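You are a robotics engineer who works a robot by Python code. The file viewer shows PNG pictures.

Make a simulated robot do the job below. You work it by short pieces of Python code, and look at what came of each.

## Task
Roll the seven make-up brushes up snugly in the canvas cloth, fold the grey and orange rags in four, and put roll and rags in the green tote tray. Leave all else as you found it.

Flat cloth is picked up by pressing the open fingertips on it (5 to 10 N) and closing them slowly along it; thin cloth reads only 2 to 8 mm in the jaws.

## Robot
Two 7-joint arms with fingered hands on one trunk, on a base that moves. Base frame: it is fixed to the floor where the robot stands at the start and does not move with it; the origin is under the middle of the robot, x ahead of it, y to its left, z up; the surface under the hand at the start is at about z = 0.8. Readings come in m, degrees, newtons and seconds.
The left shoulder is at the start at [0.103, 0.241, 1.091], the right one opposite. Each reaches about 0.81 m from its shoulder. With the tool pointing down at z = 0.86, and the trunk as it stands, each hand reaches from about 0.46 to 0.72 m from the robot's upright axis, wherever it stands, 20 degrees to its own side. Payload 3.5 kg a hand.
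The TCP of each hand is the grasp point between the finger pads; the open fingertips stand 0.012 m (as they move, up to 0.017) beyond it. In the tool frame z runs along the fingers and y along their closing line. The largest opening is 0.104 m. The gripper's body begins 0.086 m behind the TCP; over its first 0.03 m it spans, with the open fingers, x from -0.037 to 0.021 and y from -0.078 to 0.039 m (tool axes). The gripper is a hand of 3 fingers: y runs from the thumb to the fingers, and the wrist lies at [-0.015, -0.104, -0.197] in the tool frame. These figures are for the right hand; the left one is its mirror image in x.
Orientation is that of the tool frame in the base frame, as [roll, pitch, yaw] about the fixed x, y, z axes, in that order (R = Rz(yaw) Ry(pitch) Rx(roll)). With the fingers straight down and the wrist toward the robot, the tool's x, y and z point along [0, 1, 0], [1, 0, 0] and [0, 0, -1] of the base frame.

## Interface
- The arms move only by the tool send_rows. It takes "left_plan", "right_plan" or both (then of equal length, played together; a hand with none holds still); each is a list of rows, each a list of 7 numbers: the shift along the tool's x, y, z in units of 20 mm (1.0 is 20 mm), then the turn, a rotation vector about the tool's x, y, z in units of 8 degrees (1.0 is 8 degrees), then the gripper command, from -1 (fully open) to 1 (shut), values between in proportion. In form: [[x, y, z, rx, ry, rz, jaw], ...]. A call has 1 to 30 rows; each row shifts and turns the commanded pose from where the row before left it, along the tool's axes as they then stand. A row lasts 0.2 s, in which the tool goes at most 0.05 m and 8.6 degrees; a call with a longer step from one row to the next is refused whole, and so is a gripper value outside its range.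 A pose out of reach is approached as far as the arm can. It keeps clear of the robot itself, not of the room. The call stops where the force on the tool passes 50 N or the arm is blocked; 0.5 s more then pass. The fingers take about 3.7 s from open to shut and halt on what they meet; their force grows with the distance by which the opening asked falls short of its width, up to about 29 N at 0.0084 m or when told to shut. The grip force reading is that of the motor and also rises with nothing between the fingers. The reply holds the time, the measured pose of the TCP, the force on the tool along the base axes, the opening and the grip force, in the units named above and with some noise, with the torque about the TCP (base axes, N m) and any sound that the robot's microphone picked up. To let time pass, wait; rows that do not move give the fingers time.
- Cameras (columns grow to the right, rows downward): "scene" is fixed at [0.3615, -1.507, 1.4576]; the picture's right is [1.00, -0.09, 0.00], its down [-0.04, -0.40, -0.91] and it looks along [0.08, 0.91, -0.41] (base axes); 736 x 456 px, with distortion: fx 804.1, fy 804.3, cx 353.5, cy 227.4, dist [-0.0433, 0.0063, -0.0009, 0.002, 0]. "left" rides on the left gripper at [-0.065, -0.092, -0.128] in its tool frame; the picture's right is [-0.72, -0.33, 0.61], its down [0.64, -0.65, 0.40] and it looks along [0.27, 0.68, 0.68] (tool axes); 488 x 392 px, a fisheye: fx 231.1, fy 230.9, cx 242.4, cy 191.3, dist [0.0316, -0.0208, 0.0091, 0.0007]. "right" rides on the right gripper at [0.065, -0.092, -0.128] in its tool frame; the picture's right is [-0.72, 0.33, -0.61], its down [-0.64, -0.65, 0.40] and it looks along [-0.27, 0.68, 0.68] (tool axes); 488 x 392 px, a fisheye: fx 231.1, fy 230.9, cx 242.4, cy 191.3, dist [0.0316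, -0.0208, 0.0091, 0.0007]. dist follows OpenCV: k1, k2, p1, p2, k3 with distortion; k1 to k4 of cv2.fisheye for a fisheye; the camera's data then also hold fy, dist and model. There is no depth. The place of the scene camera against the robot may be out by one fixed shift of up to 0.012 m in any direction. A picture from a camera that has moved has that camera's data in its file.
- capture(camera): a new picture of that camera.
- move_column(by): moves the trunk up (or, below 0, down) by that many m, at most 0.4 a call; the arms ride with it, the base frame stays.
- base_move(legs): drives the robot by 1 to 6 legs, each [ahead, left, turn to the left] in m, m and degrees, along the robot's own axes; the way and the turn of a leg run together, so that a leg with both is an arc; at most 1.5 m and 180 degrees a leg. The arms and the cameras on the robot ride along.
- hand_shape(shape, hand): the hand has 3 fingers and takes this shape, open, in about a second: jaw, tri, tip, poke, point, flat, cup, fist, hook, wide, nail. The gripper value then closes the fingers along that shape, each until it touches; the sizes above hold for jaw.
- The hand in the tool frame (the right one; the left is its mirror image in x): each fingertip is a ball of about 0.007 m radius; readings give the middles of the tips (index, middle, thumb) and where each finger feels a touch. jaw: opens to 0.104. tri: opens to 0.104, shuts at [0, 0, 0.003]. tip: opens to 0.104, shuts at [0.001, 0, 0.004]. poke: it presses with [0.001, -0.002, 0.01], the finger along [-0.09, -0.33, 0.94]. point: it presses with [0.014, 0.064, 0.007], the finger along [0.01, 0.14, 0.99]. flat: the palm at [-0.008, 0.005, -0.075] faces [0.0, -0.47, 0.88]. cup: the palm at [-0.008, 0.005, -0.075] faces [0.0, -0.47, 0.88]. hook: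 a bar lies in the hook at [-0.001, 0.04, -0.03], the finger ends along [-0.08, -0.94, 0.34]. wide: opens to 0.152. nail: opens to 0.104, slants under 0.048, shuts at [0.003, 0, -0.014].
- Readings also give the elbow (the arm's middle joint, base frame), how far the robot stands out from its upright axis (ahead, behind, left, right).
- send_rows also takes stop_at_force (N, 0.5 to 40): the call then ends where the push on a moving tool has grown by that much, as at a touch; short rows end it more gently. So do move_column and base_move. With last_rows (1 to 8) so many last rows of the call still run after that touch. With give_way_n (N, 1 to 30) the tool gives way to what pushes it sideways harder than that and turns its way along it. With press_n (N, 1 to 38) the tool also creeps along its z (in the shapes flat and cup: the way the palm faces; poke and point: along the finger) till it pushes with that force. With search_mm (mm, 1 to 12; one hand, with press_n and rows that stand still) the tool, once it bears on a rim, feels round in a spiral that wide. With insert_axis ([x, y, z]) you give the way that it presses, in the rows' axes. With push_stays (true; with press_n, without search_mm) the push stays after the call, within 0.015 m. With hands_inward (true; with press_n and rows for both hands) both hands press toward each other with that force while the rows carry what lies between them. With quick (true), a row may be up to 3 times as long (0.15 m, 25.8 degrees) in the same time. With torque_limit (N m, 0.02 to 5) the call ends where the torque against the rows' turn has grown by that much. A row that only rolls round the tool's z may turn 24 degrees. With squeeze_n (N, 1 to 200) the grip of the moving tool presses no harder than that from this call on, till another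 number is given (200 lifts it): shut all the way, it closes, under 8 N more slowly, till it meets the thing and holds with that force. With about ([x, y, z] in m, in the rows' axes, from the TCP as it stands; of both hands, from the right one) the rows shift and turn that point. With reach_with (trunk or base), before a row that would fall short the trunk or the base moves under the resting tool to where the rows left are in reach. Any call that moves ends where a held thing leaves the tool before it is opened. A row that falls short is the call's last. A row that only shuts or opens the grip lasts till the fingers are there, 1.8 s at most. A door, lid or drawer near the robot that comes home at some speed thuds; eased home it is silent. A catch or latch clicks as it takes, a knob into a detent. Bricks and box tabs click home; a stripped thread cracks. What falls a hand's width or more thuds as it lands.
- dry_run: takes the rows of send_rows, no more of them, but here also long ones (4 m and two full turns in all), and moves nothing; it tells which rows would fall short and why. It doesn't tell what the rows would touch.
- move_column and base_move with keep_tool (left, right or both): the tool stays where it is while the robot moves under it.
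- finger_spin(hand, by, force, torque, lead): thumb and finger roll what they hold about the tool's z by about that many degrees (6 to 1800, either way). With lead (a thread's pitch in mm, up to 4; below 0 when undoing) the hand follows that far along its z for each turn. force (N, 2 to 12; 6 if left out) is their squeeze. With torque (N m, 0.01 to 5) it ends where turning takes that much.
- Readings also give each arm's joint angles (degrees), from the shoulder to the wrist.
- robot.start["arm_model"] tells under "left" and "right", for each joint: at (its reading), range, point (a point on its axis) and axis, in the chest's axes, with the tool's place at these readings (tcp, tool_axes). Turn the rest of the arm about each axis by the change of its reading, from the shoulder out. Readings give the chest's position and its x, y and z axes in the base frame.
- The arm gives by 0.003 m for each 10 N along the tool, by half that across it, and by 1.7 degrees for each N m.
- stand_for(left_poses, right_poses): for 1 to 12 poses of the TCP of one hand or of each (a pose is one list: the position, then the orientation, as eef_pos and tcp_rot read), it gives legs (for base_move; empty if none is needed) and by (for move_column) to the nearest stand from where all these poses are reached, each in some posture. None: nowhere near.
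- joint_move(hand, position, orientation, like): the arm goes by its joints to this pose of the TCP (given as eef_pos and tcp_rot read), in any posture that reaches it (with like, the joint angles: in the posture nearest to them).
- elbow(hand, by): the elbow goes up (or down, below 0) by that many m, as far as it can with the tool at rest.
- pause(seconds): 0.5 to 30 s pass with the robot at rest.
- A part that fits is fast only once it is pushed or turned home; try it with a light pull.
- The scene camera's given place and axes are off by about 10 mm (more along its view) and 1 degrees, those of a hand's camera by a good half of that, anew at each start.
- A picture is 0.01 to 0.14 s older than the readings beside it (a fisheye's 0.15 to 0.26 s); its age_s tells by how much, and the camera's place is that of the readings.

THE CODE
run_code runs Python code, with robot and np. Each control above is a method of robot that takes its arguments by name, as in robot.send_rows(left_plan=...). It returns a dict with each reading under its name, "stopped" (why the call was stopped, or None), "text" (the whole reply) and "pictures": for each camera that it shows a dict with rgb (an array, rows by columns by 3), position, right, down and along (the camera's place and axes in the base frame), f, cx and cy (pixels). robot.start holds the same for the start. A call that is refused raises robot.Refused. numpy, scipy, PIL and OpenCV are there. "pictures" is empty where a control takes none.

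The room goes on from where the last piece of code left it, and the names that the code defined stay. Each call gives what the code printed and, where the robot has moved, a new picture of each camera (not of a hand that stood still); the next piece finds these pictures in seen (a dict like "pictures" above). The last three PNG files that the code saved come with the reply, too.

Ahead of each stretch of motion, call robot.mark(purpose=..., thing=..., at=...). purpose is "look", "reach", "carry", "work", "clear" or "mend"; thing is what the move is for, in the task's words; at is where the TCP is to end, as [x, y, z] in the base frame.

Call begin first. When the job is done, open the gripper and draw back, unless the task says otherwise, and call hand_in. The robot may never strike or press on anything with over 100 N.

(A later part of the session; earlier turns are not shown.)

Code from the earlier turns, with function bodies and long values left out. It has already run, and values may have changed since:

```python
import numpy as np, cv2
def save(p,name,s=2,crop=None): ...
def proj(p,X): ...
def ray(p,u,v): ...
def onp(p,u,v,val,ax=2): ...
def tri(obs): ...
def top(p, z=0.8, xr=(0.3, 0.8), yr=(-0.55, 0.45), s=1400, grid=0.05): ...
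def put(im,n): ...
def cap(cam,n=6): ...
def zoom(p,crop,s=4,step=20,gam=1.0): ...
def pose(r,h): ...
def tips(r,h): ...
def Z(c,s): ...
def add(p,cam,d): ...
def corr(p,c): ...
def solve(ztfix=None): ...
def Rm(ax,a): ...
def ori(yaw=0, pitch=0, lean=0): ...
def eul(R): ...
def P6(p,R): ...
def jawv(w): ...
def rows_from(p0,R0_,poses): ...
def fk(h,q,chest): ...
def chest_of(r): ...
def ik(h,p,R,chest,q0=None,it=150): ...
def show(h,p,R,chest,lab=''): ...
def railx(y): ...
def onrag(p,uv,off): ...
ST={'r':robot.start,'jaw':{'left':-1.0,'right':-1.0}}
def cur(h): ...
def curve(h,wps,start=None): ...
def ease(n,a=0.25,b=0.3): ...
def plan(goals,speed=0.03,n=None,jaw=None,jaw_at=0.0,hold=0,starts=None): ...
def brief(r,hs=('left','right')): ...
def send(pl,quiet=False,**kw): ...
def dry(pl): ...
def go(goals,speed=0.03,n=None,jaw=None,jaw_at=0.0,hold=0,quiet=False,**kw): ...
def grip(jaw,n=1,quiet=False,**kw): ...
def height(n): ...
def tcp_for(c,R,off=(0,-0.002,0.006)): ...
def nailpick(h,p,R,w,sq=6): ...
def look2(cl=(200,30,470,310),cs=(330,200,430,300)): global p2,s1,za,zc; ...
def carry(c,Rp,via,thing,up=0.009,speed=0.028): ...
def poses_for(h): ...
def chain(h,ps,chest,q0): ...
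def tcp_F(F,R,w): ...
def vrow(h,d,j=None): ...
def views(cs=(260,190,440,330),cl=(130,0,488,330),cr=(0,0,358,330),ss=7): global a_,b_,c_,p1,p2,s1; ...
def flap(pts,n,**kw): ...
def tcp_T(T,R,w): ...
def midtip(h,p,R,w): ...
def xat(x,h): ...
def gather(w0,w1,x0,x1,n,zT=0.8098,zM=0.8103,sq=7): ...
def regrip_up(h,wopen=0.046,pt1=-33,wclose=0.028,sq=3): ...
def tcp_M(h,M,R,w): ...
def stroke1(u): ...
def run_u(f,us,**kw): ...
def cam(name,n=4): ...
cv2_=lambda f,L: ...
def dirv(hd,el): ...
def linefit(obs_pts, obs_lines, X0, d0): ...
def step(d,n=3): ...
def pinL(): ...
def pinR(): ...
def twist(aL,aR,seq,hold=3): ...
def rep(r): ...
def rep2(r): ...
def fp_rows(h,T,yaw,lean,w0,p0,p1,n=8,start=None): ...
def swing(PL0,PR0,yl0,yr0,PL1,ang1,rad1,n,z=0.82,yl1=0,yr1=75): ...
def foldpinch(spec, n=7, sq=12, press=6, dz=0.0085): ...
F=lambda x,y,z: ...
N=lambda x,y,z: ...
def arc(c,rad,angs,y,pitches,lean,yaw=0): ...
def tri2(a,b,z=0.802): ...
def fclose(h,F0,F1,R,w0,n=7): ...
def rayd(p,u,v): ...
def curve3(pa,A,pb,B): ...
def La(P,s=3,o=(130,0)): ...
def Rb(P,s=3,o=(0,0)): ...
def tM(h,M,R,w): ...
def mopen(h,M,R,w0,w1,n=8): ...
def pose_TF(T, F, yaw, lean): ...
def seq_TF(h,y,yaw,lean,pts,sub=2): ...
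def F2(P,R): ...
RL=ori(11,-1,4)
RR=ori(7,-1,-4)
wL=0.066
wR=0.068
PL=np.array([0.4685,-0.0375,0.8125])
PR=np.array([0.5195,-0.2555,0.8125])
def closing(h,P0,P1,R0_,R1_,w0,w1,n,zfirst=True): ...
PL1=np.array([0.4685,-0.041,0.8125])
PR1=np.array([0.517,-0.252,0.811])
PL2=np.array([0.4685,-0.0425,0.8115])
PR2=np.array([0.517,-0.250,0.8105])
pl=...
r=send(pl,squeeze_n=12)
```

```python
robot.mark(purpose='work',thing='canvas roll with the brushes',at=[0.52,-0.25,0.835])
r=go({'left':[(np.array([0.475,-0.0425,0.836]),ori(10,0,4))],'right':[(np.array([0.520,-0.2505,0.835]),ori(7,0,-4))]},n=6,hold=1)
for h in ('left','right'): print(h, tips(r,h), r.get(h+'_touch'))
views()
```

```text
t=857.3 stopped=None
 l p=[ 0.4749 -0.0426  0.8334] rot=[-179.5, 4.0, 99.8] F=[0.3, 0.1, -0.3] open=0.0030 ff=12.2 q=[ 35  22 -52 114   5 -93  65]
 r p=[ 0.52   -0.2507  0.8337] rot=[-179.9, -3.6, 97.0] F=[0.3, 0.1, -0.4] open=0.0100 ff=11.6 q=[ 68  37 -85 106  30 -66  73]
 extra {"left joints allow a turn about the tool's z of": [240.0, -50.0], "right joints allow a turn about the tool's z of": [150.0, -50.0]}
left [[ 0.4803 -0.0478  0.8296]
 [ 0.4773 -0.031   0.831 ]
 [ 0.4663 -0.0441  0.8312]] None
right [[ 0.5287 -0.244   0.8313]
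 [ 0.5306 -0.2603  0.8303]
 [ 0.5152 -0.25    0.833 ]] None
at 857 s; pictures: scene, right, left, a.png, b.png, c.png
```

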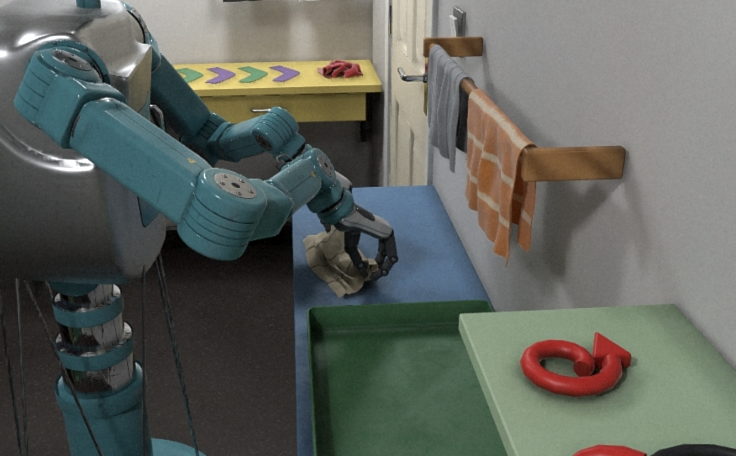

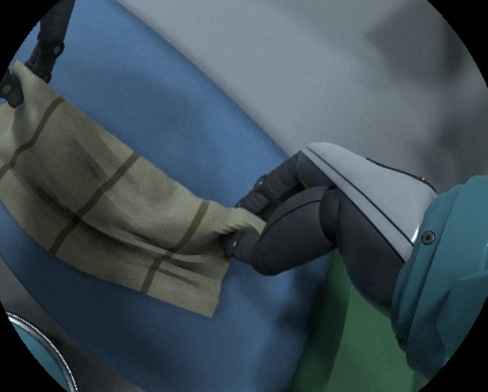

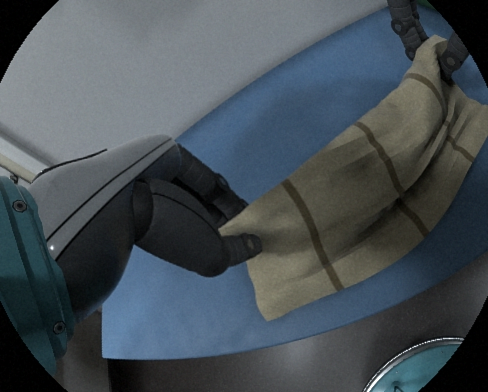

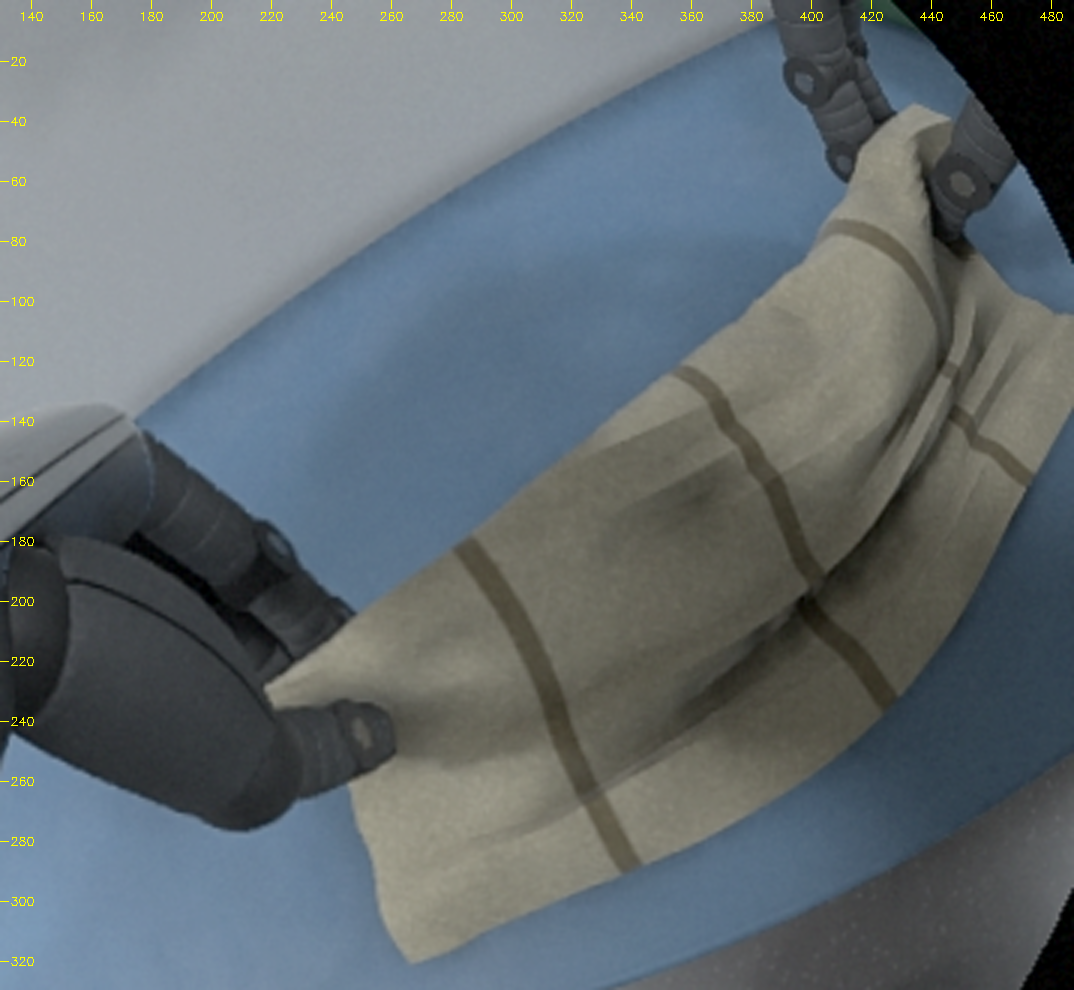

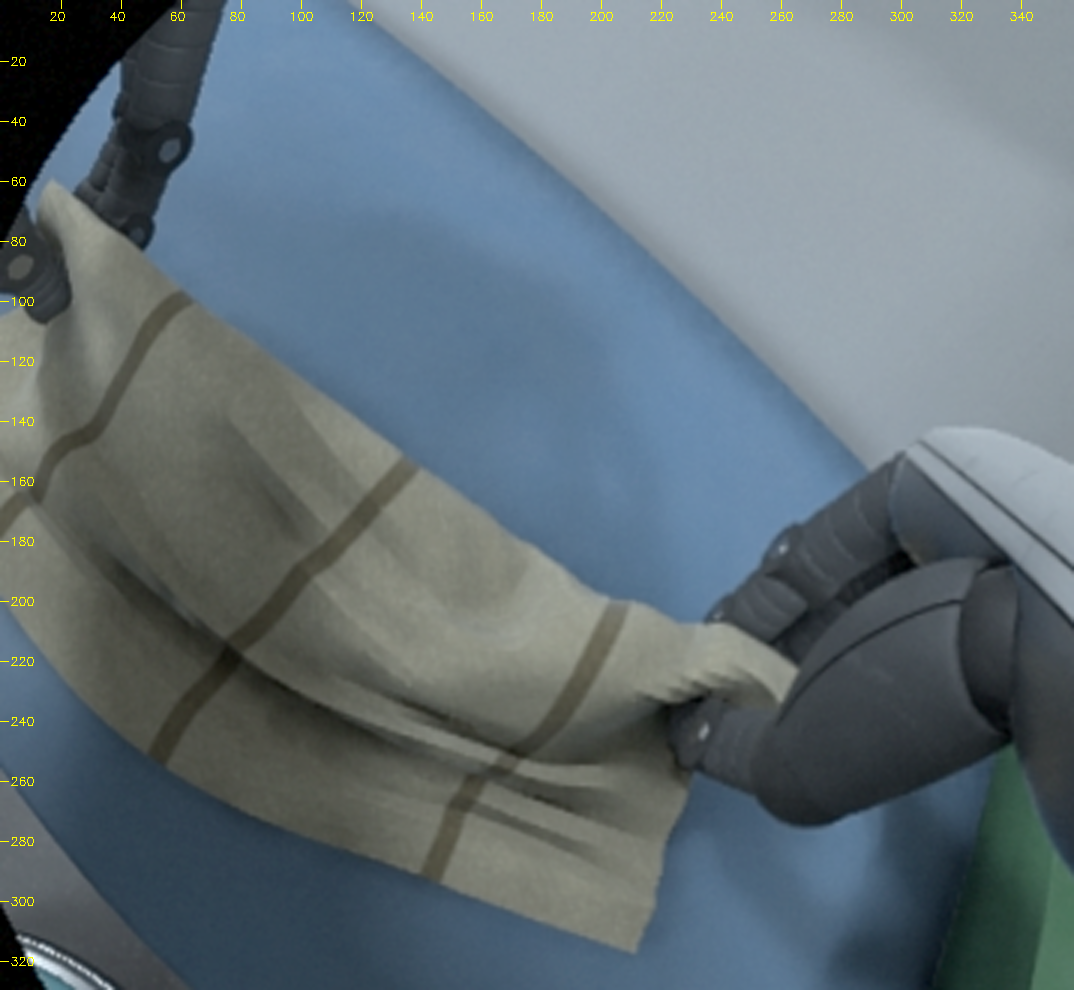

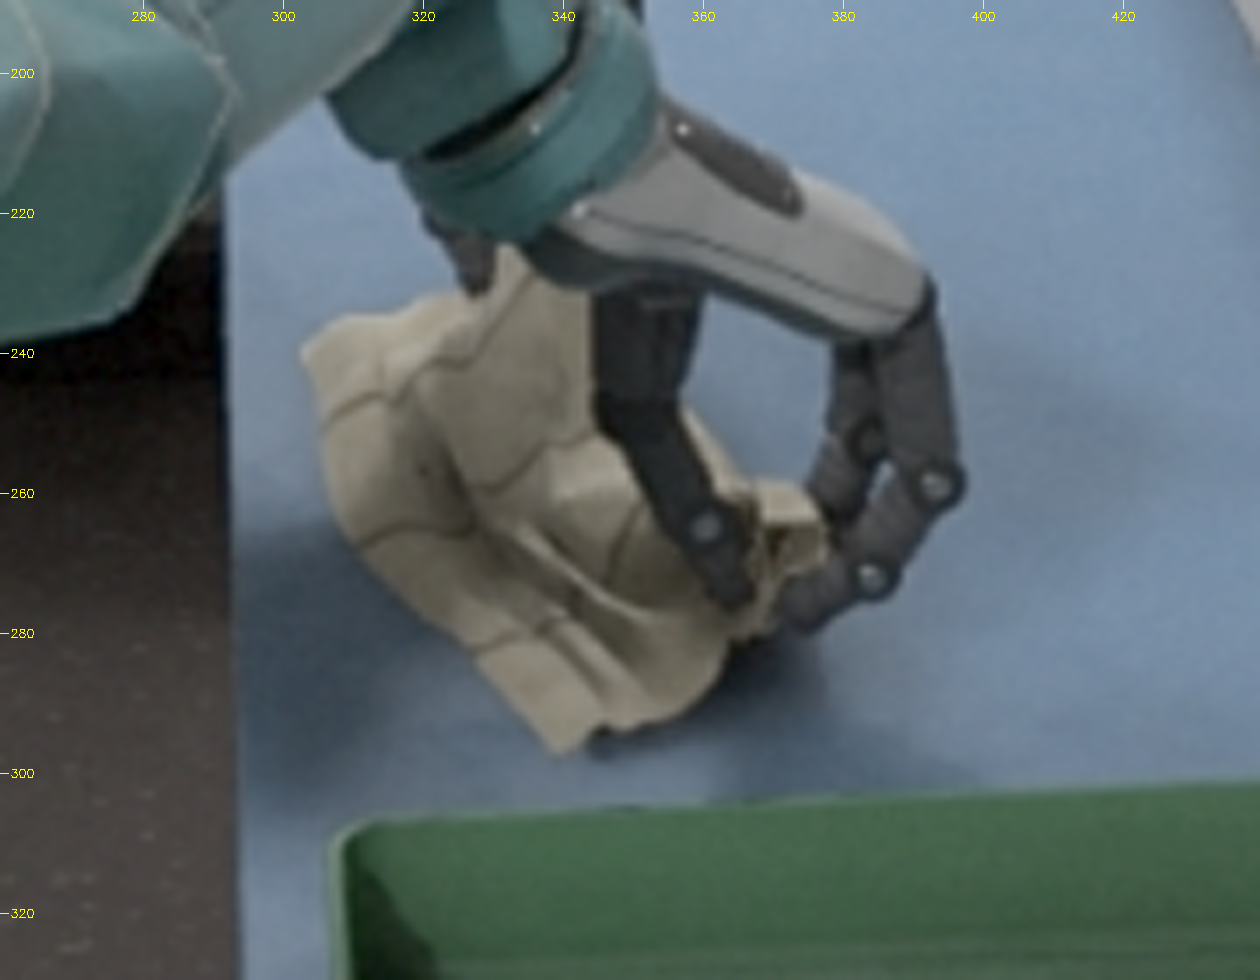

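```python
p2=cam('left',8);p1=cam('right',8);s1=cam('scene',8)
put(zoom(p2,(200,150,400,330),6,gam=0.6),'a.png');put(zoom(p1,(0,40,160,270),5,gam=0.6),'b.png');put(zoom(s1,(295,215,390,305),12,gam=0.8),'c.png')
```

```text
at 857 s; pictures: a.png, b.png, c.png
```

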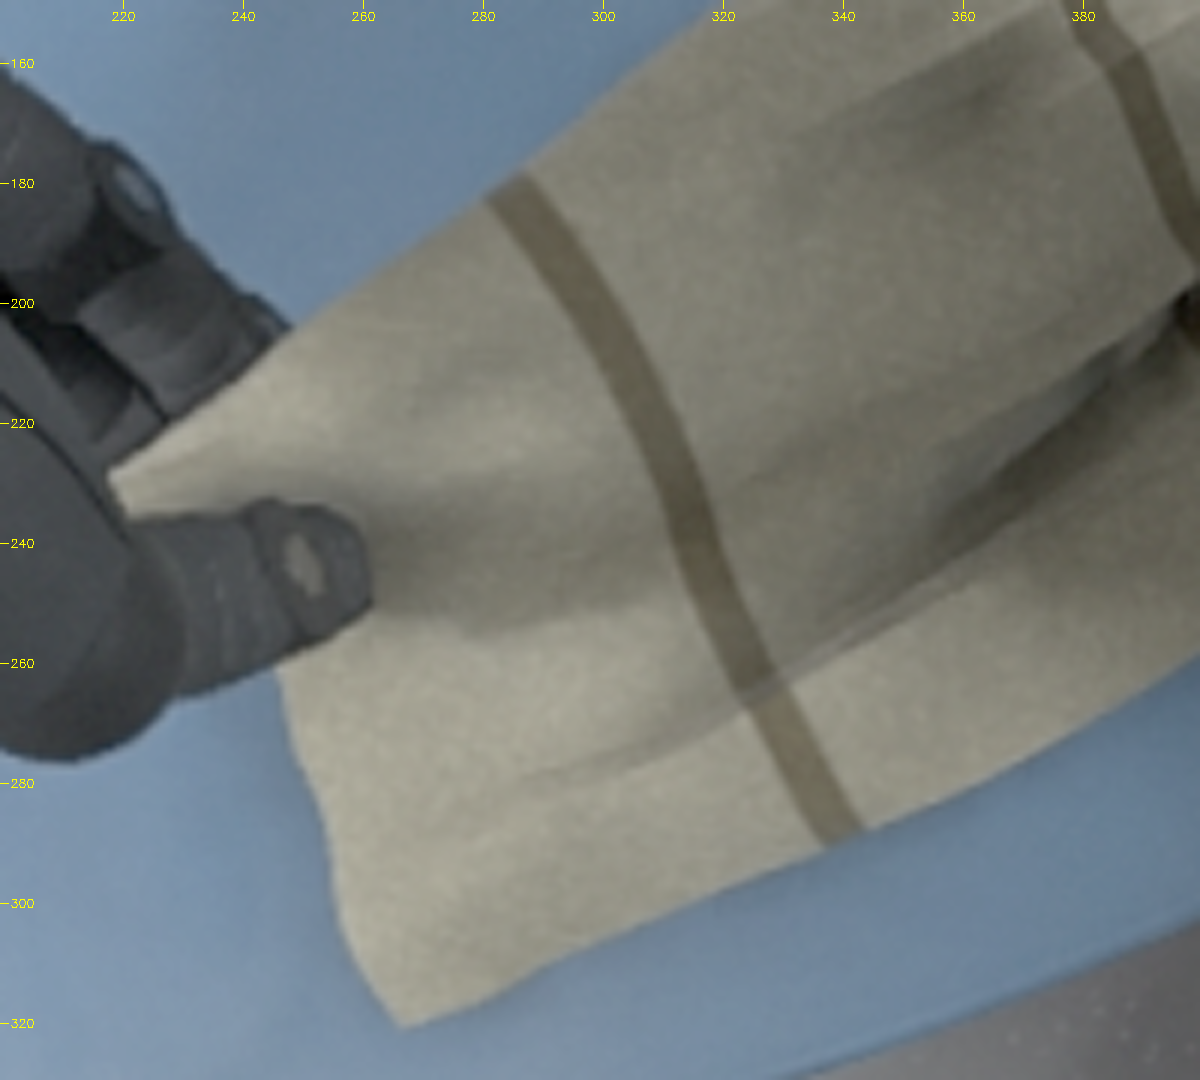

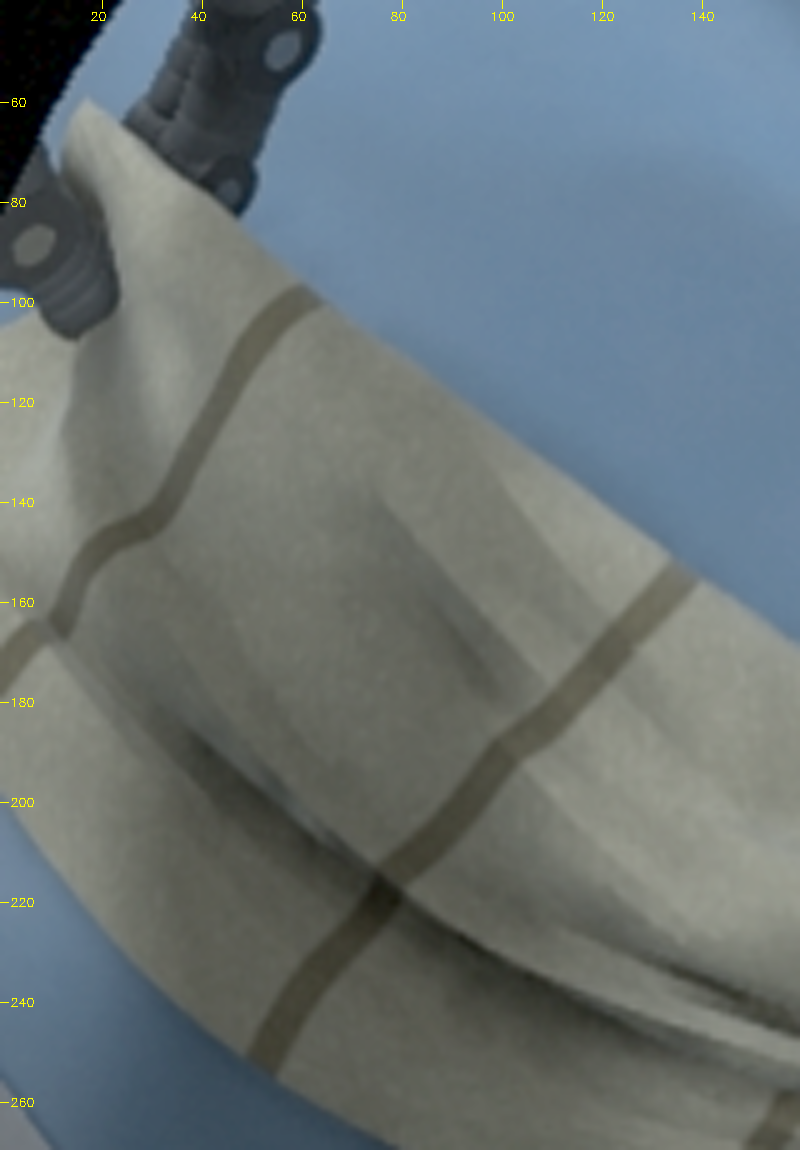

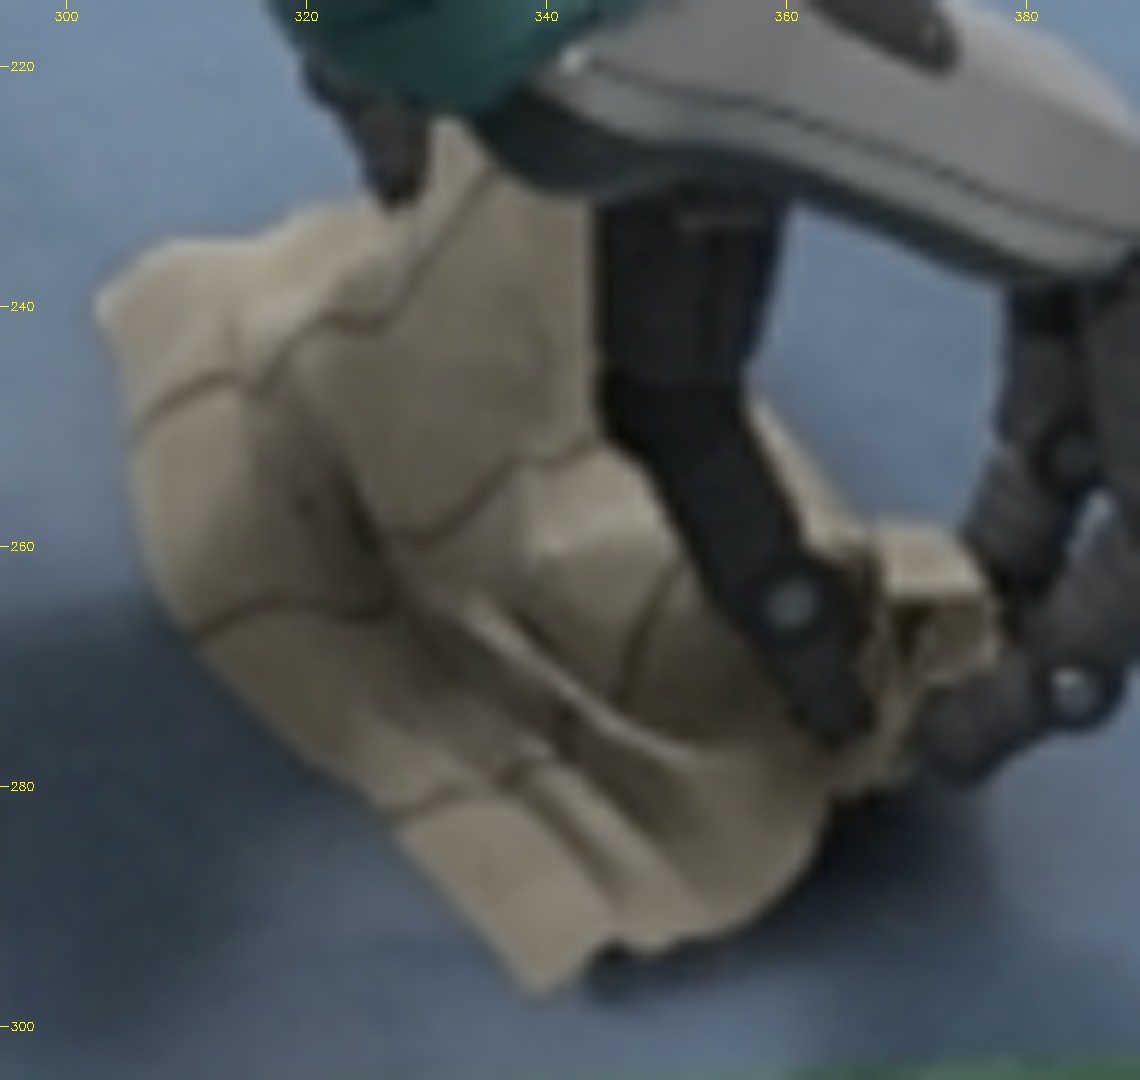

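```python
np.set_printoptions(precision=3,suppress=True)
# left stripe
A=La([(467,545),(500,590),(530,640),(550,690),(565,740),(590,790),(632,868)],3,(130,0))
B=Rb([(308,292),(265,325),(225,390),(190,460),(155,520),(105,550),(75,590),(58,630),(30,635),(0,680)],5,(0,40))
print(curve3(p2,A,p1,B))
A=La([(682,370),(710,395),(730,432),(760,470),(785,530),(815,585),(812,605),(850,645),(890,700)],3,(130,0))
B=Rb([(410,460),(370,505),(335,545),(303,573),(265,625),(232,655),(200,690),(175,720),(158,757)],3,(0,0))
print(curve3(p2,A,p1,B))
A=La([(828,228),(870,230),(905,258),(930,295),(945,335),(945,370),(955,410),(980,435),(1030,480)],3,(130,0))
B=Rb([(620,605),(595,660),(560,710),(520,750),(500,765),(460,800),(445,840),(432,878)],3,(0,0))
print(curve3(p2,A,p1,B))
print(ST['r']['left_joint angles'],[j['range'] for j in robot.start['arm_model']['left']['joints']] if 'joints' in robot.start['arm_model']['left'] else robot.start['arm_model']['left'])
```

```text
[[ 0.486 -0.089  0.852  0.   ]
 [ 0.475 -0.09   0.847  0.   ]
 [ 0.467 -0.09   0.836  0.   ]
 [ 0.461 -0.088  0.824  0.   ]
 [ 0.45  -0.086  0.82   0.   ]
 [ 0.44  -0.086  0.81   0.   ]
 [ 0.423 -0.087  0.808  0.006]]
[[ 0.51  -0.153  0.837  0.   ]
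 [ 0.5   -0.154  0.836  0.   ]
 [ 0.493 -0.154  0.829  0.   ]
 [ 0.482 -0.155  0.826  0.   ]
 [ 0.47  -0.154  0.816  0.   ]
 [ 0.457 -0.154  0.81   0.   ]
 [ 0.456 -0.152  0.804  0.   ]
 [ 0.441 -0.154  0.806  0.   ]
 [ 0.426 -0.157  0.802  0.   ]]
[[ 0.525 -0.214  0.838  0.001]
 [ 0.51  -0.216  0.846  0.   ]
 [ 0.5   -0.218  0.842  0.   ]
 [ 0.492 -0.22   0.834  0.   ]
 [ 0.486 -0.22   0.826  0.   ]
 [ 0.485 -0.22   0.813  0.   ]
 [ 0.479 -0.219  0.804  0.   ]
 [ 0.467 -0.218  0.807  0.   ]
 [ 0.451 -0.223  0.801  0.   ]]
[35.3, 22.2, -51.7, 114.3, 4.8, -93.4, 65.0] {'at': [83.49, 44.03, -57.67, 121.11, 51.3, -98.02, 62.69], 'range': [[-66.0, 170.0], [-23.0, 147.0], [-147.0, 147.0], [2.0, 144.0], [-164.0, 164.0], [-115.0, 115.0], [-172.0, 172.0]], 'point': [[0.02, 0.1735, 0.0], [0.02, 0.2405, 0.0], [0.0846, 0.3034, -0.0074], [0.254, 0.4327, -0.0112], [0.2973, 0.3624, 0.0329], [0.3319, 0.196, 0.1162], [0.3743, 0.1959, 0.0811]], 'axis': [[0.0, -1.0, 0.0], [0.1133, 0.0, 0.9936], [-0.7144, -0.695, 0.0815], [0.2735, -0.3845, -0.8817], [-0.1823, 0.8793, -0.44], [-0.5661, -0.4598, -0.6842], [-0.7706, 0.0005, 0.6373]], 'slides': [False, False, False, False, False, False, False], 'tcp': [0.4792, 0.1807, -0.0515], 'tool_axes': [[-0.0003, 1.0, -0.0012], [0.9727, 0.0006, 0.2319], [0.2319, -0.0011, -0.9727]]}
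at 857 s; pictures: none, as the robot has not moved
```

```python
robot.mark(purpose='mend',thing='canvas roll with the brushes',at=[0.457,-0.043,0.818])
r=go({'left':[(np.array([0.457,-0.044,0.819]),ori(10,0,4))]},n=4,quiet=True)
r=grip({'left':jawv(0.035)},n=1,quiet=True)
r=go({'left':[(np.array([0.458,-0.040,0.85]),ori(10,0,6)),(np.array([0.470,-0.075,0.885]),ori(11,0,10))],
      'right':[(np.array([0.524,-0.249,0.848]),ori(8,0,-7)),(np.array([0.526,-0.247,0.862]),ori(9,0,-10))]},n=10,jaw={'left':jawv(0.085)},jaw_at=0.25,hold=1)
views()
```

```text
t=862.4 stopped=None
 l p=[ 0.47  -0.075  0.884] rot=[-179.8, 10.2, 101.0] F=[0.5, 0.8, 0.0] open=0.0840 ff=0.0 q=[ 38  18 -50 120   6 -99  68]
 r p=[ 0.526 -0.247  0.862] rot=[-179.8, -10.3, 99.0] F=[0.9, 0.5, 0.3] open=0.0100 ff=12.2 q=[ 69  41 -81 108  37 -60  69]
 extra {"left joints allow a turn about the tool's z of": [250.0, -30.0], "right joints allow a turn about the tool's z of": [140.0, -40.0]}
at 862 s; pictures: scene, right, left, a.png, b.png, c.png
```

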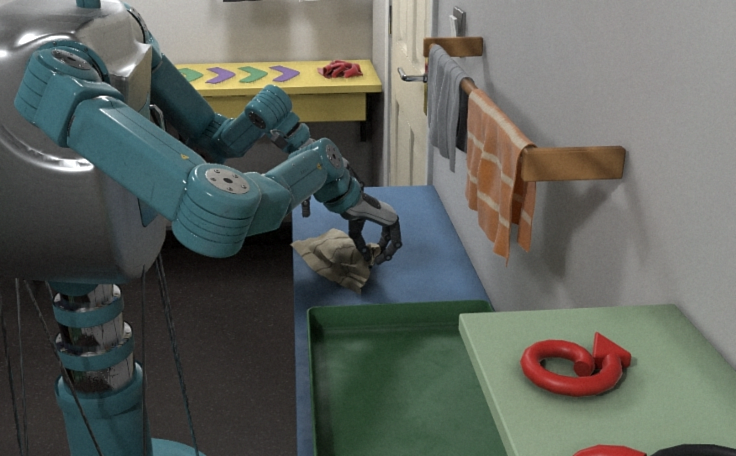

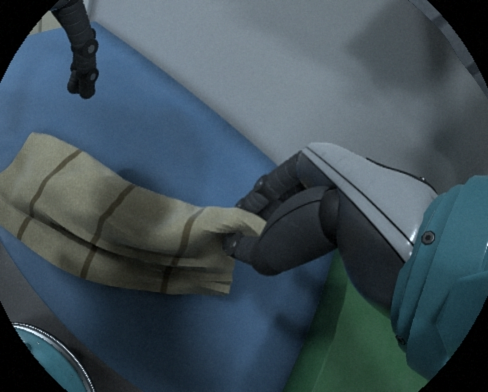

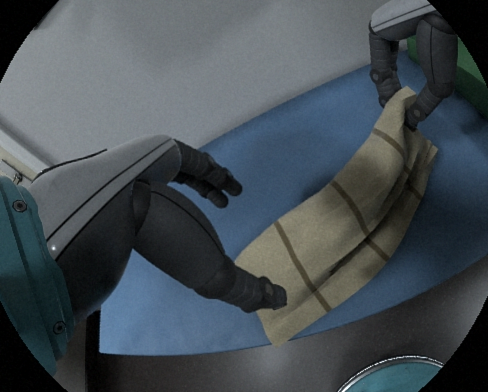

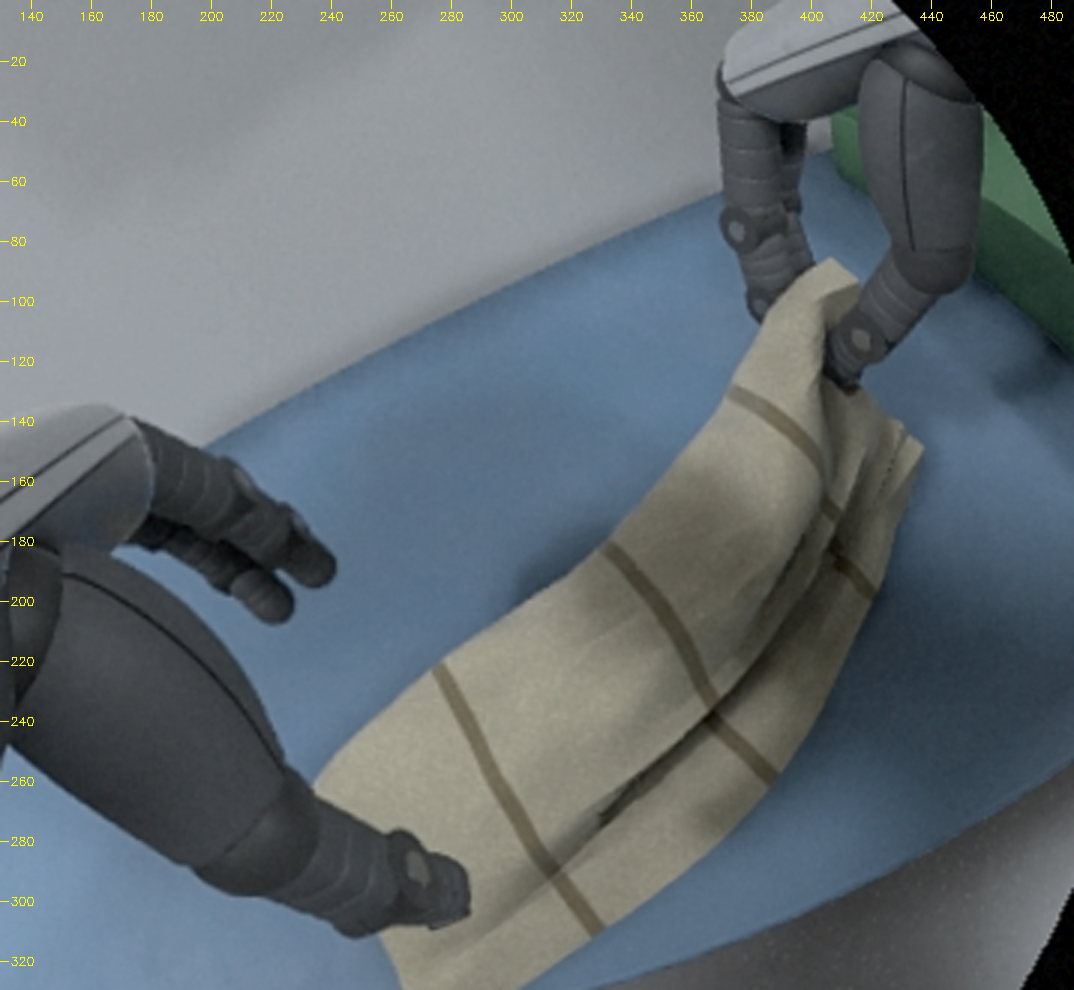

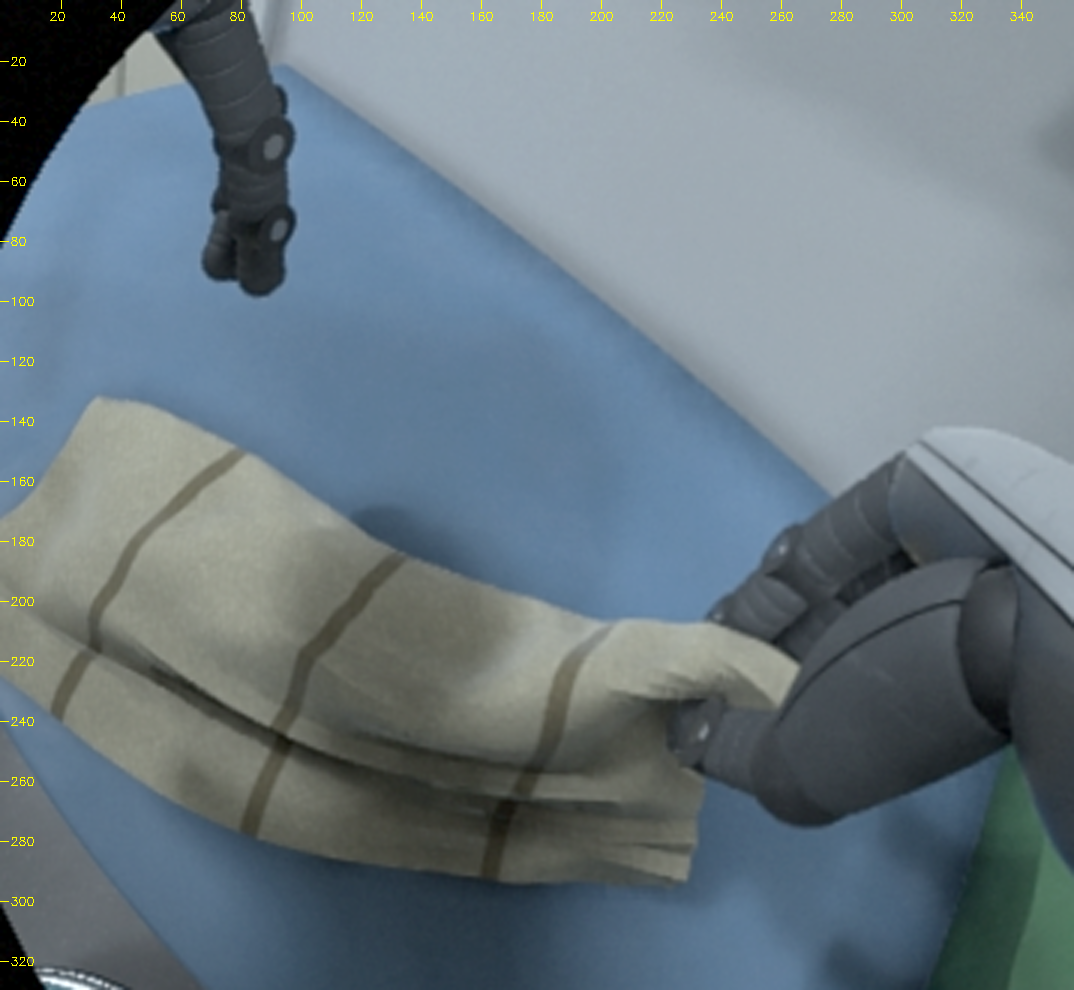

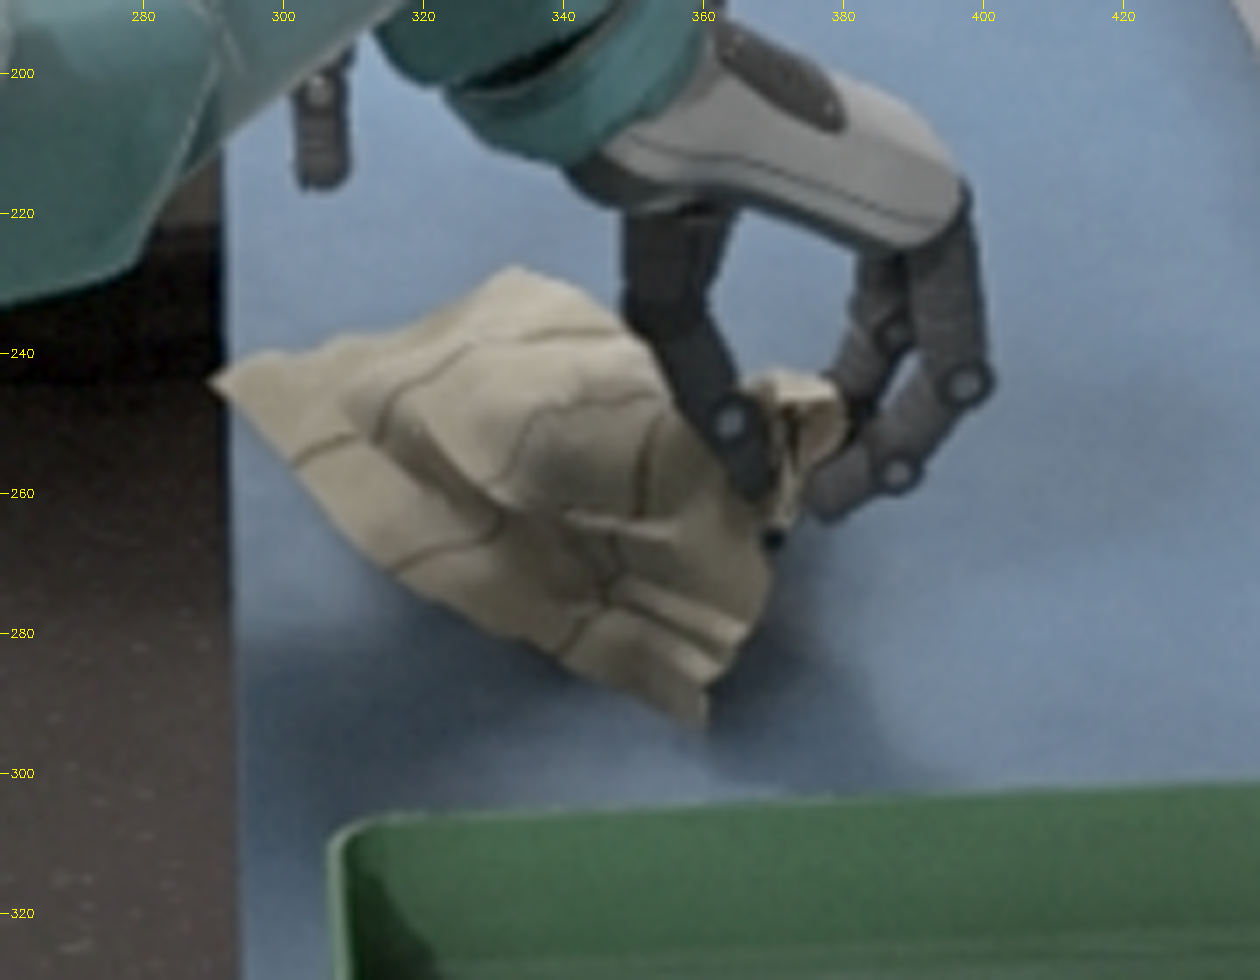

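```python
A=La([(440,665),(470,720),(495,775),(525,835),(555,875),(598,930)],3,(130,0))
B=Rb([(240,453),(195,487),(135,550),(100,605),(93,640),(75,675),(58,715)],3,(0,0))
print(curve3(p2,A,p1,B))
A=La([(608,548),(650,590),(685,645),(705,695),(715,715),(745,750),(773,780)],3,(130,0))
B=Rb([(395,555),(350,605),(310,655),(295,700),(282,738),(262,785),(248,835)],3,(0,0))
print(curve3(p2,A,p1,B))
A=La([(733,392),(770,410),(805,445),(825,480),(830,515),(838,560),(872,592)],3,(130,0))
B=Rb([(605,628),(570,665),(553,720),(530,770),(508,805),(497,840),(490,875)],3,(0,0))
print(curve3(p2,A,p1,B))
p2=cam('left',8);p1=cam('right',8);s1=cam('scene',8)
put(zoom(p2,(290,200,410,310),9,gam=0.6),'a.png');put(zoom(p1,(10,180,130,280),9,gam=0.6),'b.png');put(zoom(s1,(340,230,400,300),15,gam=0.6),'c.png')
```

```text
[[ 0.505 -0.088  0.831  0.   ]
 [ 0.481 -0.093  0.834  0.   ]
 [ 0.463 -0.094  0.829  0.   ]
 [ 0.444 -0.096  0.821  0.   ]
 [ 0.432 -0.099  0.81   0.   ]
 [ 0.412 -0.106  0.804  0.   ]]
[[ 0.513 -0.153  0.839  0.   ]
 [ 0.491 -0.157  0.843  0.   ]
 [ 0.473 -0.159  0.837  0.   ]
 [ 0.463 -0.161  0.819  0.   ]
 [ 0.459 -0.162  0.812  0.   ]
 [ 0.446 -0.166  0.808  0.   ]
 [ 0.434 -0.171  0.802  0.   ]]
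[[ 0.533 -0.212  0.856  0.001]
 [ 0.513 -0.212  0.866  0.   ]
 [ 0.5   -0.216  0.86   0.   ]
 [ 0.493 -0.219  0.85   0.   ]
 [ 0.491 -0.221  0.834  0.   ]
 [ 0.486 -0.224  0.813  0.   ]
 [ 0.473 -0.23   0.807  0.   ]]
at 862 s; pictures: a.png, b.png, c.png
```

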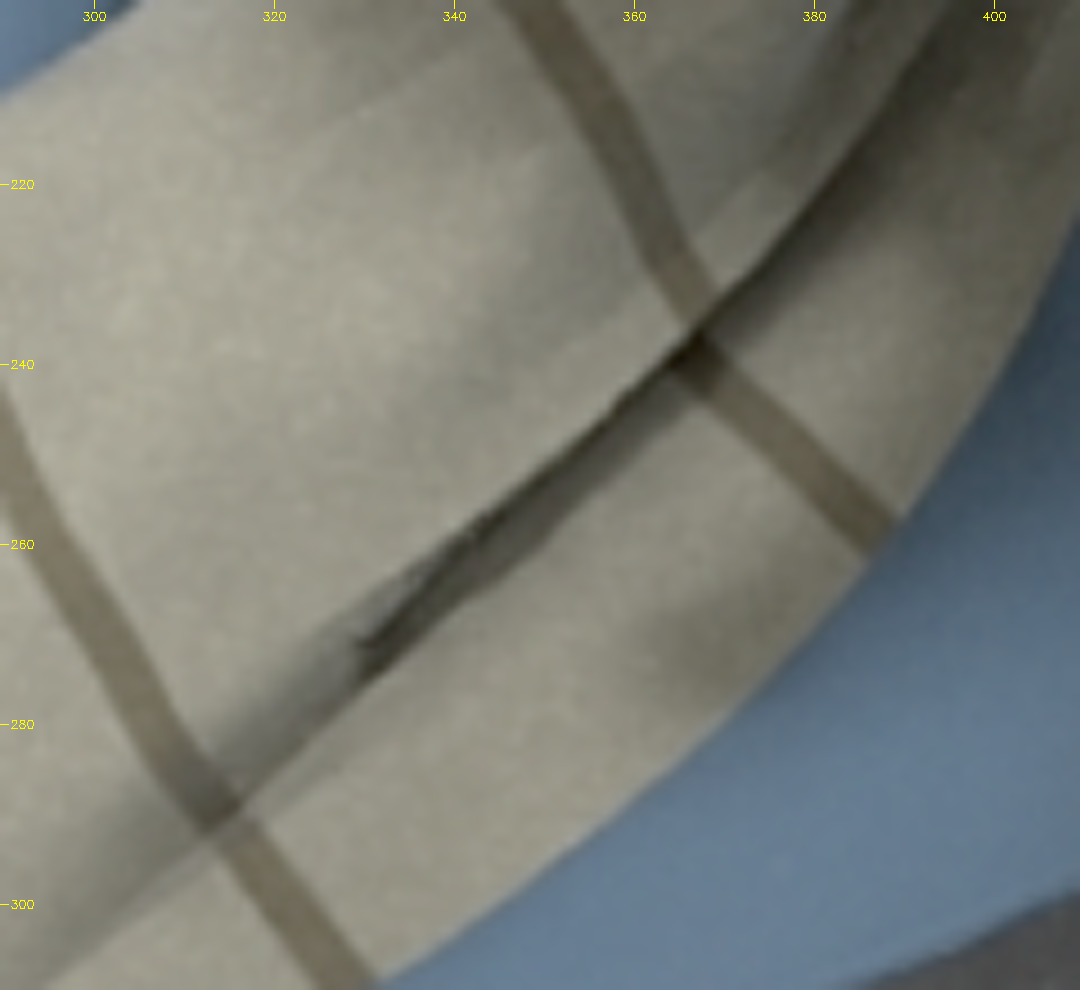

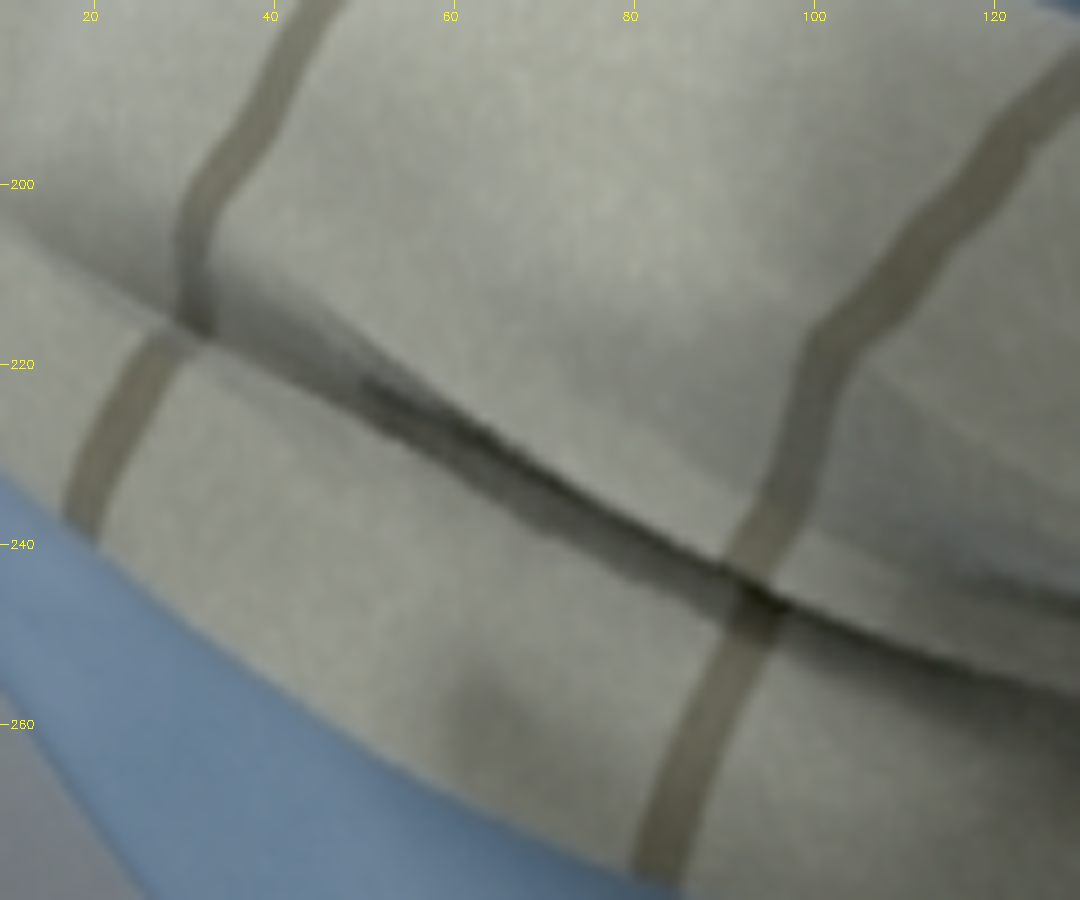

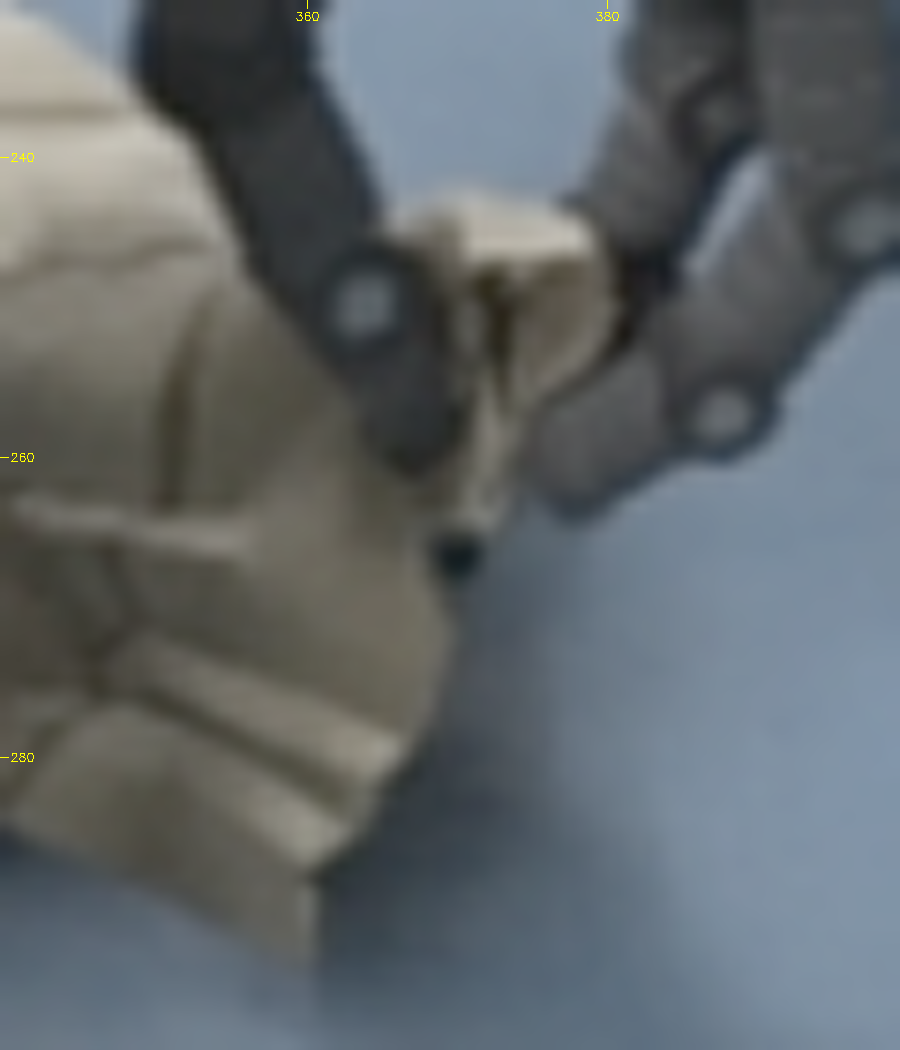

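```python
P0=robot.start['pictures']
print(P0.keys())
put(zoom(P0['scene'],(270,170,470,310),6,gam=0.8),'a.png')
put(zoom(P0['right'],(0,0,488,392),2,gam=0.7),'b.png')
put(zoom(P0['left'],(0,0,488,392),2,gam=0.7),'c.png')
print(s1['rgb'][262:271,366:375].mean(2).round(0)); print(s1['rgb'][266,370],s1['rgb'][267,370])
for y in (-0.22,-0.24,-0.26):
    o,d=rayd(s1,370,266.5); print(o+d*(y-o[1])/d[1])
```

```text
dict_keys(['scene', 'right', 'left'])
[[30. 26. 24. 26. 36. 59. 52. 48. 39.]
 [33. 28. 24. 28. 41. 65. 56. 57. 39.]
 [35. 35. 34. 36. 49. 65. 73. 54. 42.]
 [36. 40. 34. 27. 27. 36. 51. 45. 49.]
 [40. 45. 29. 15. 11. 14. 35. 44. 49.]
 [48. 53. 34. 13.  7. 13. 35. 45. 48.]
 [53. 56. 40. 22. 16. 25. 37. 42. 45.]
 [55. 59. 52. 35. 28. 34. 38. 41. 43.]
 [56. 58. 58. 40. 31. 35. 38. 41. 43.]]
[ 9 12 12] [4 8 9]
[ 0.528 -0.22   0.828]
[ 0.526 -0.24   0.838]
[ 0.523 -0.26   0.847]
at 862 s; pictures: a.png, b.png, c.png
```

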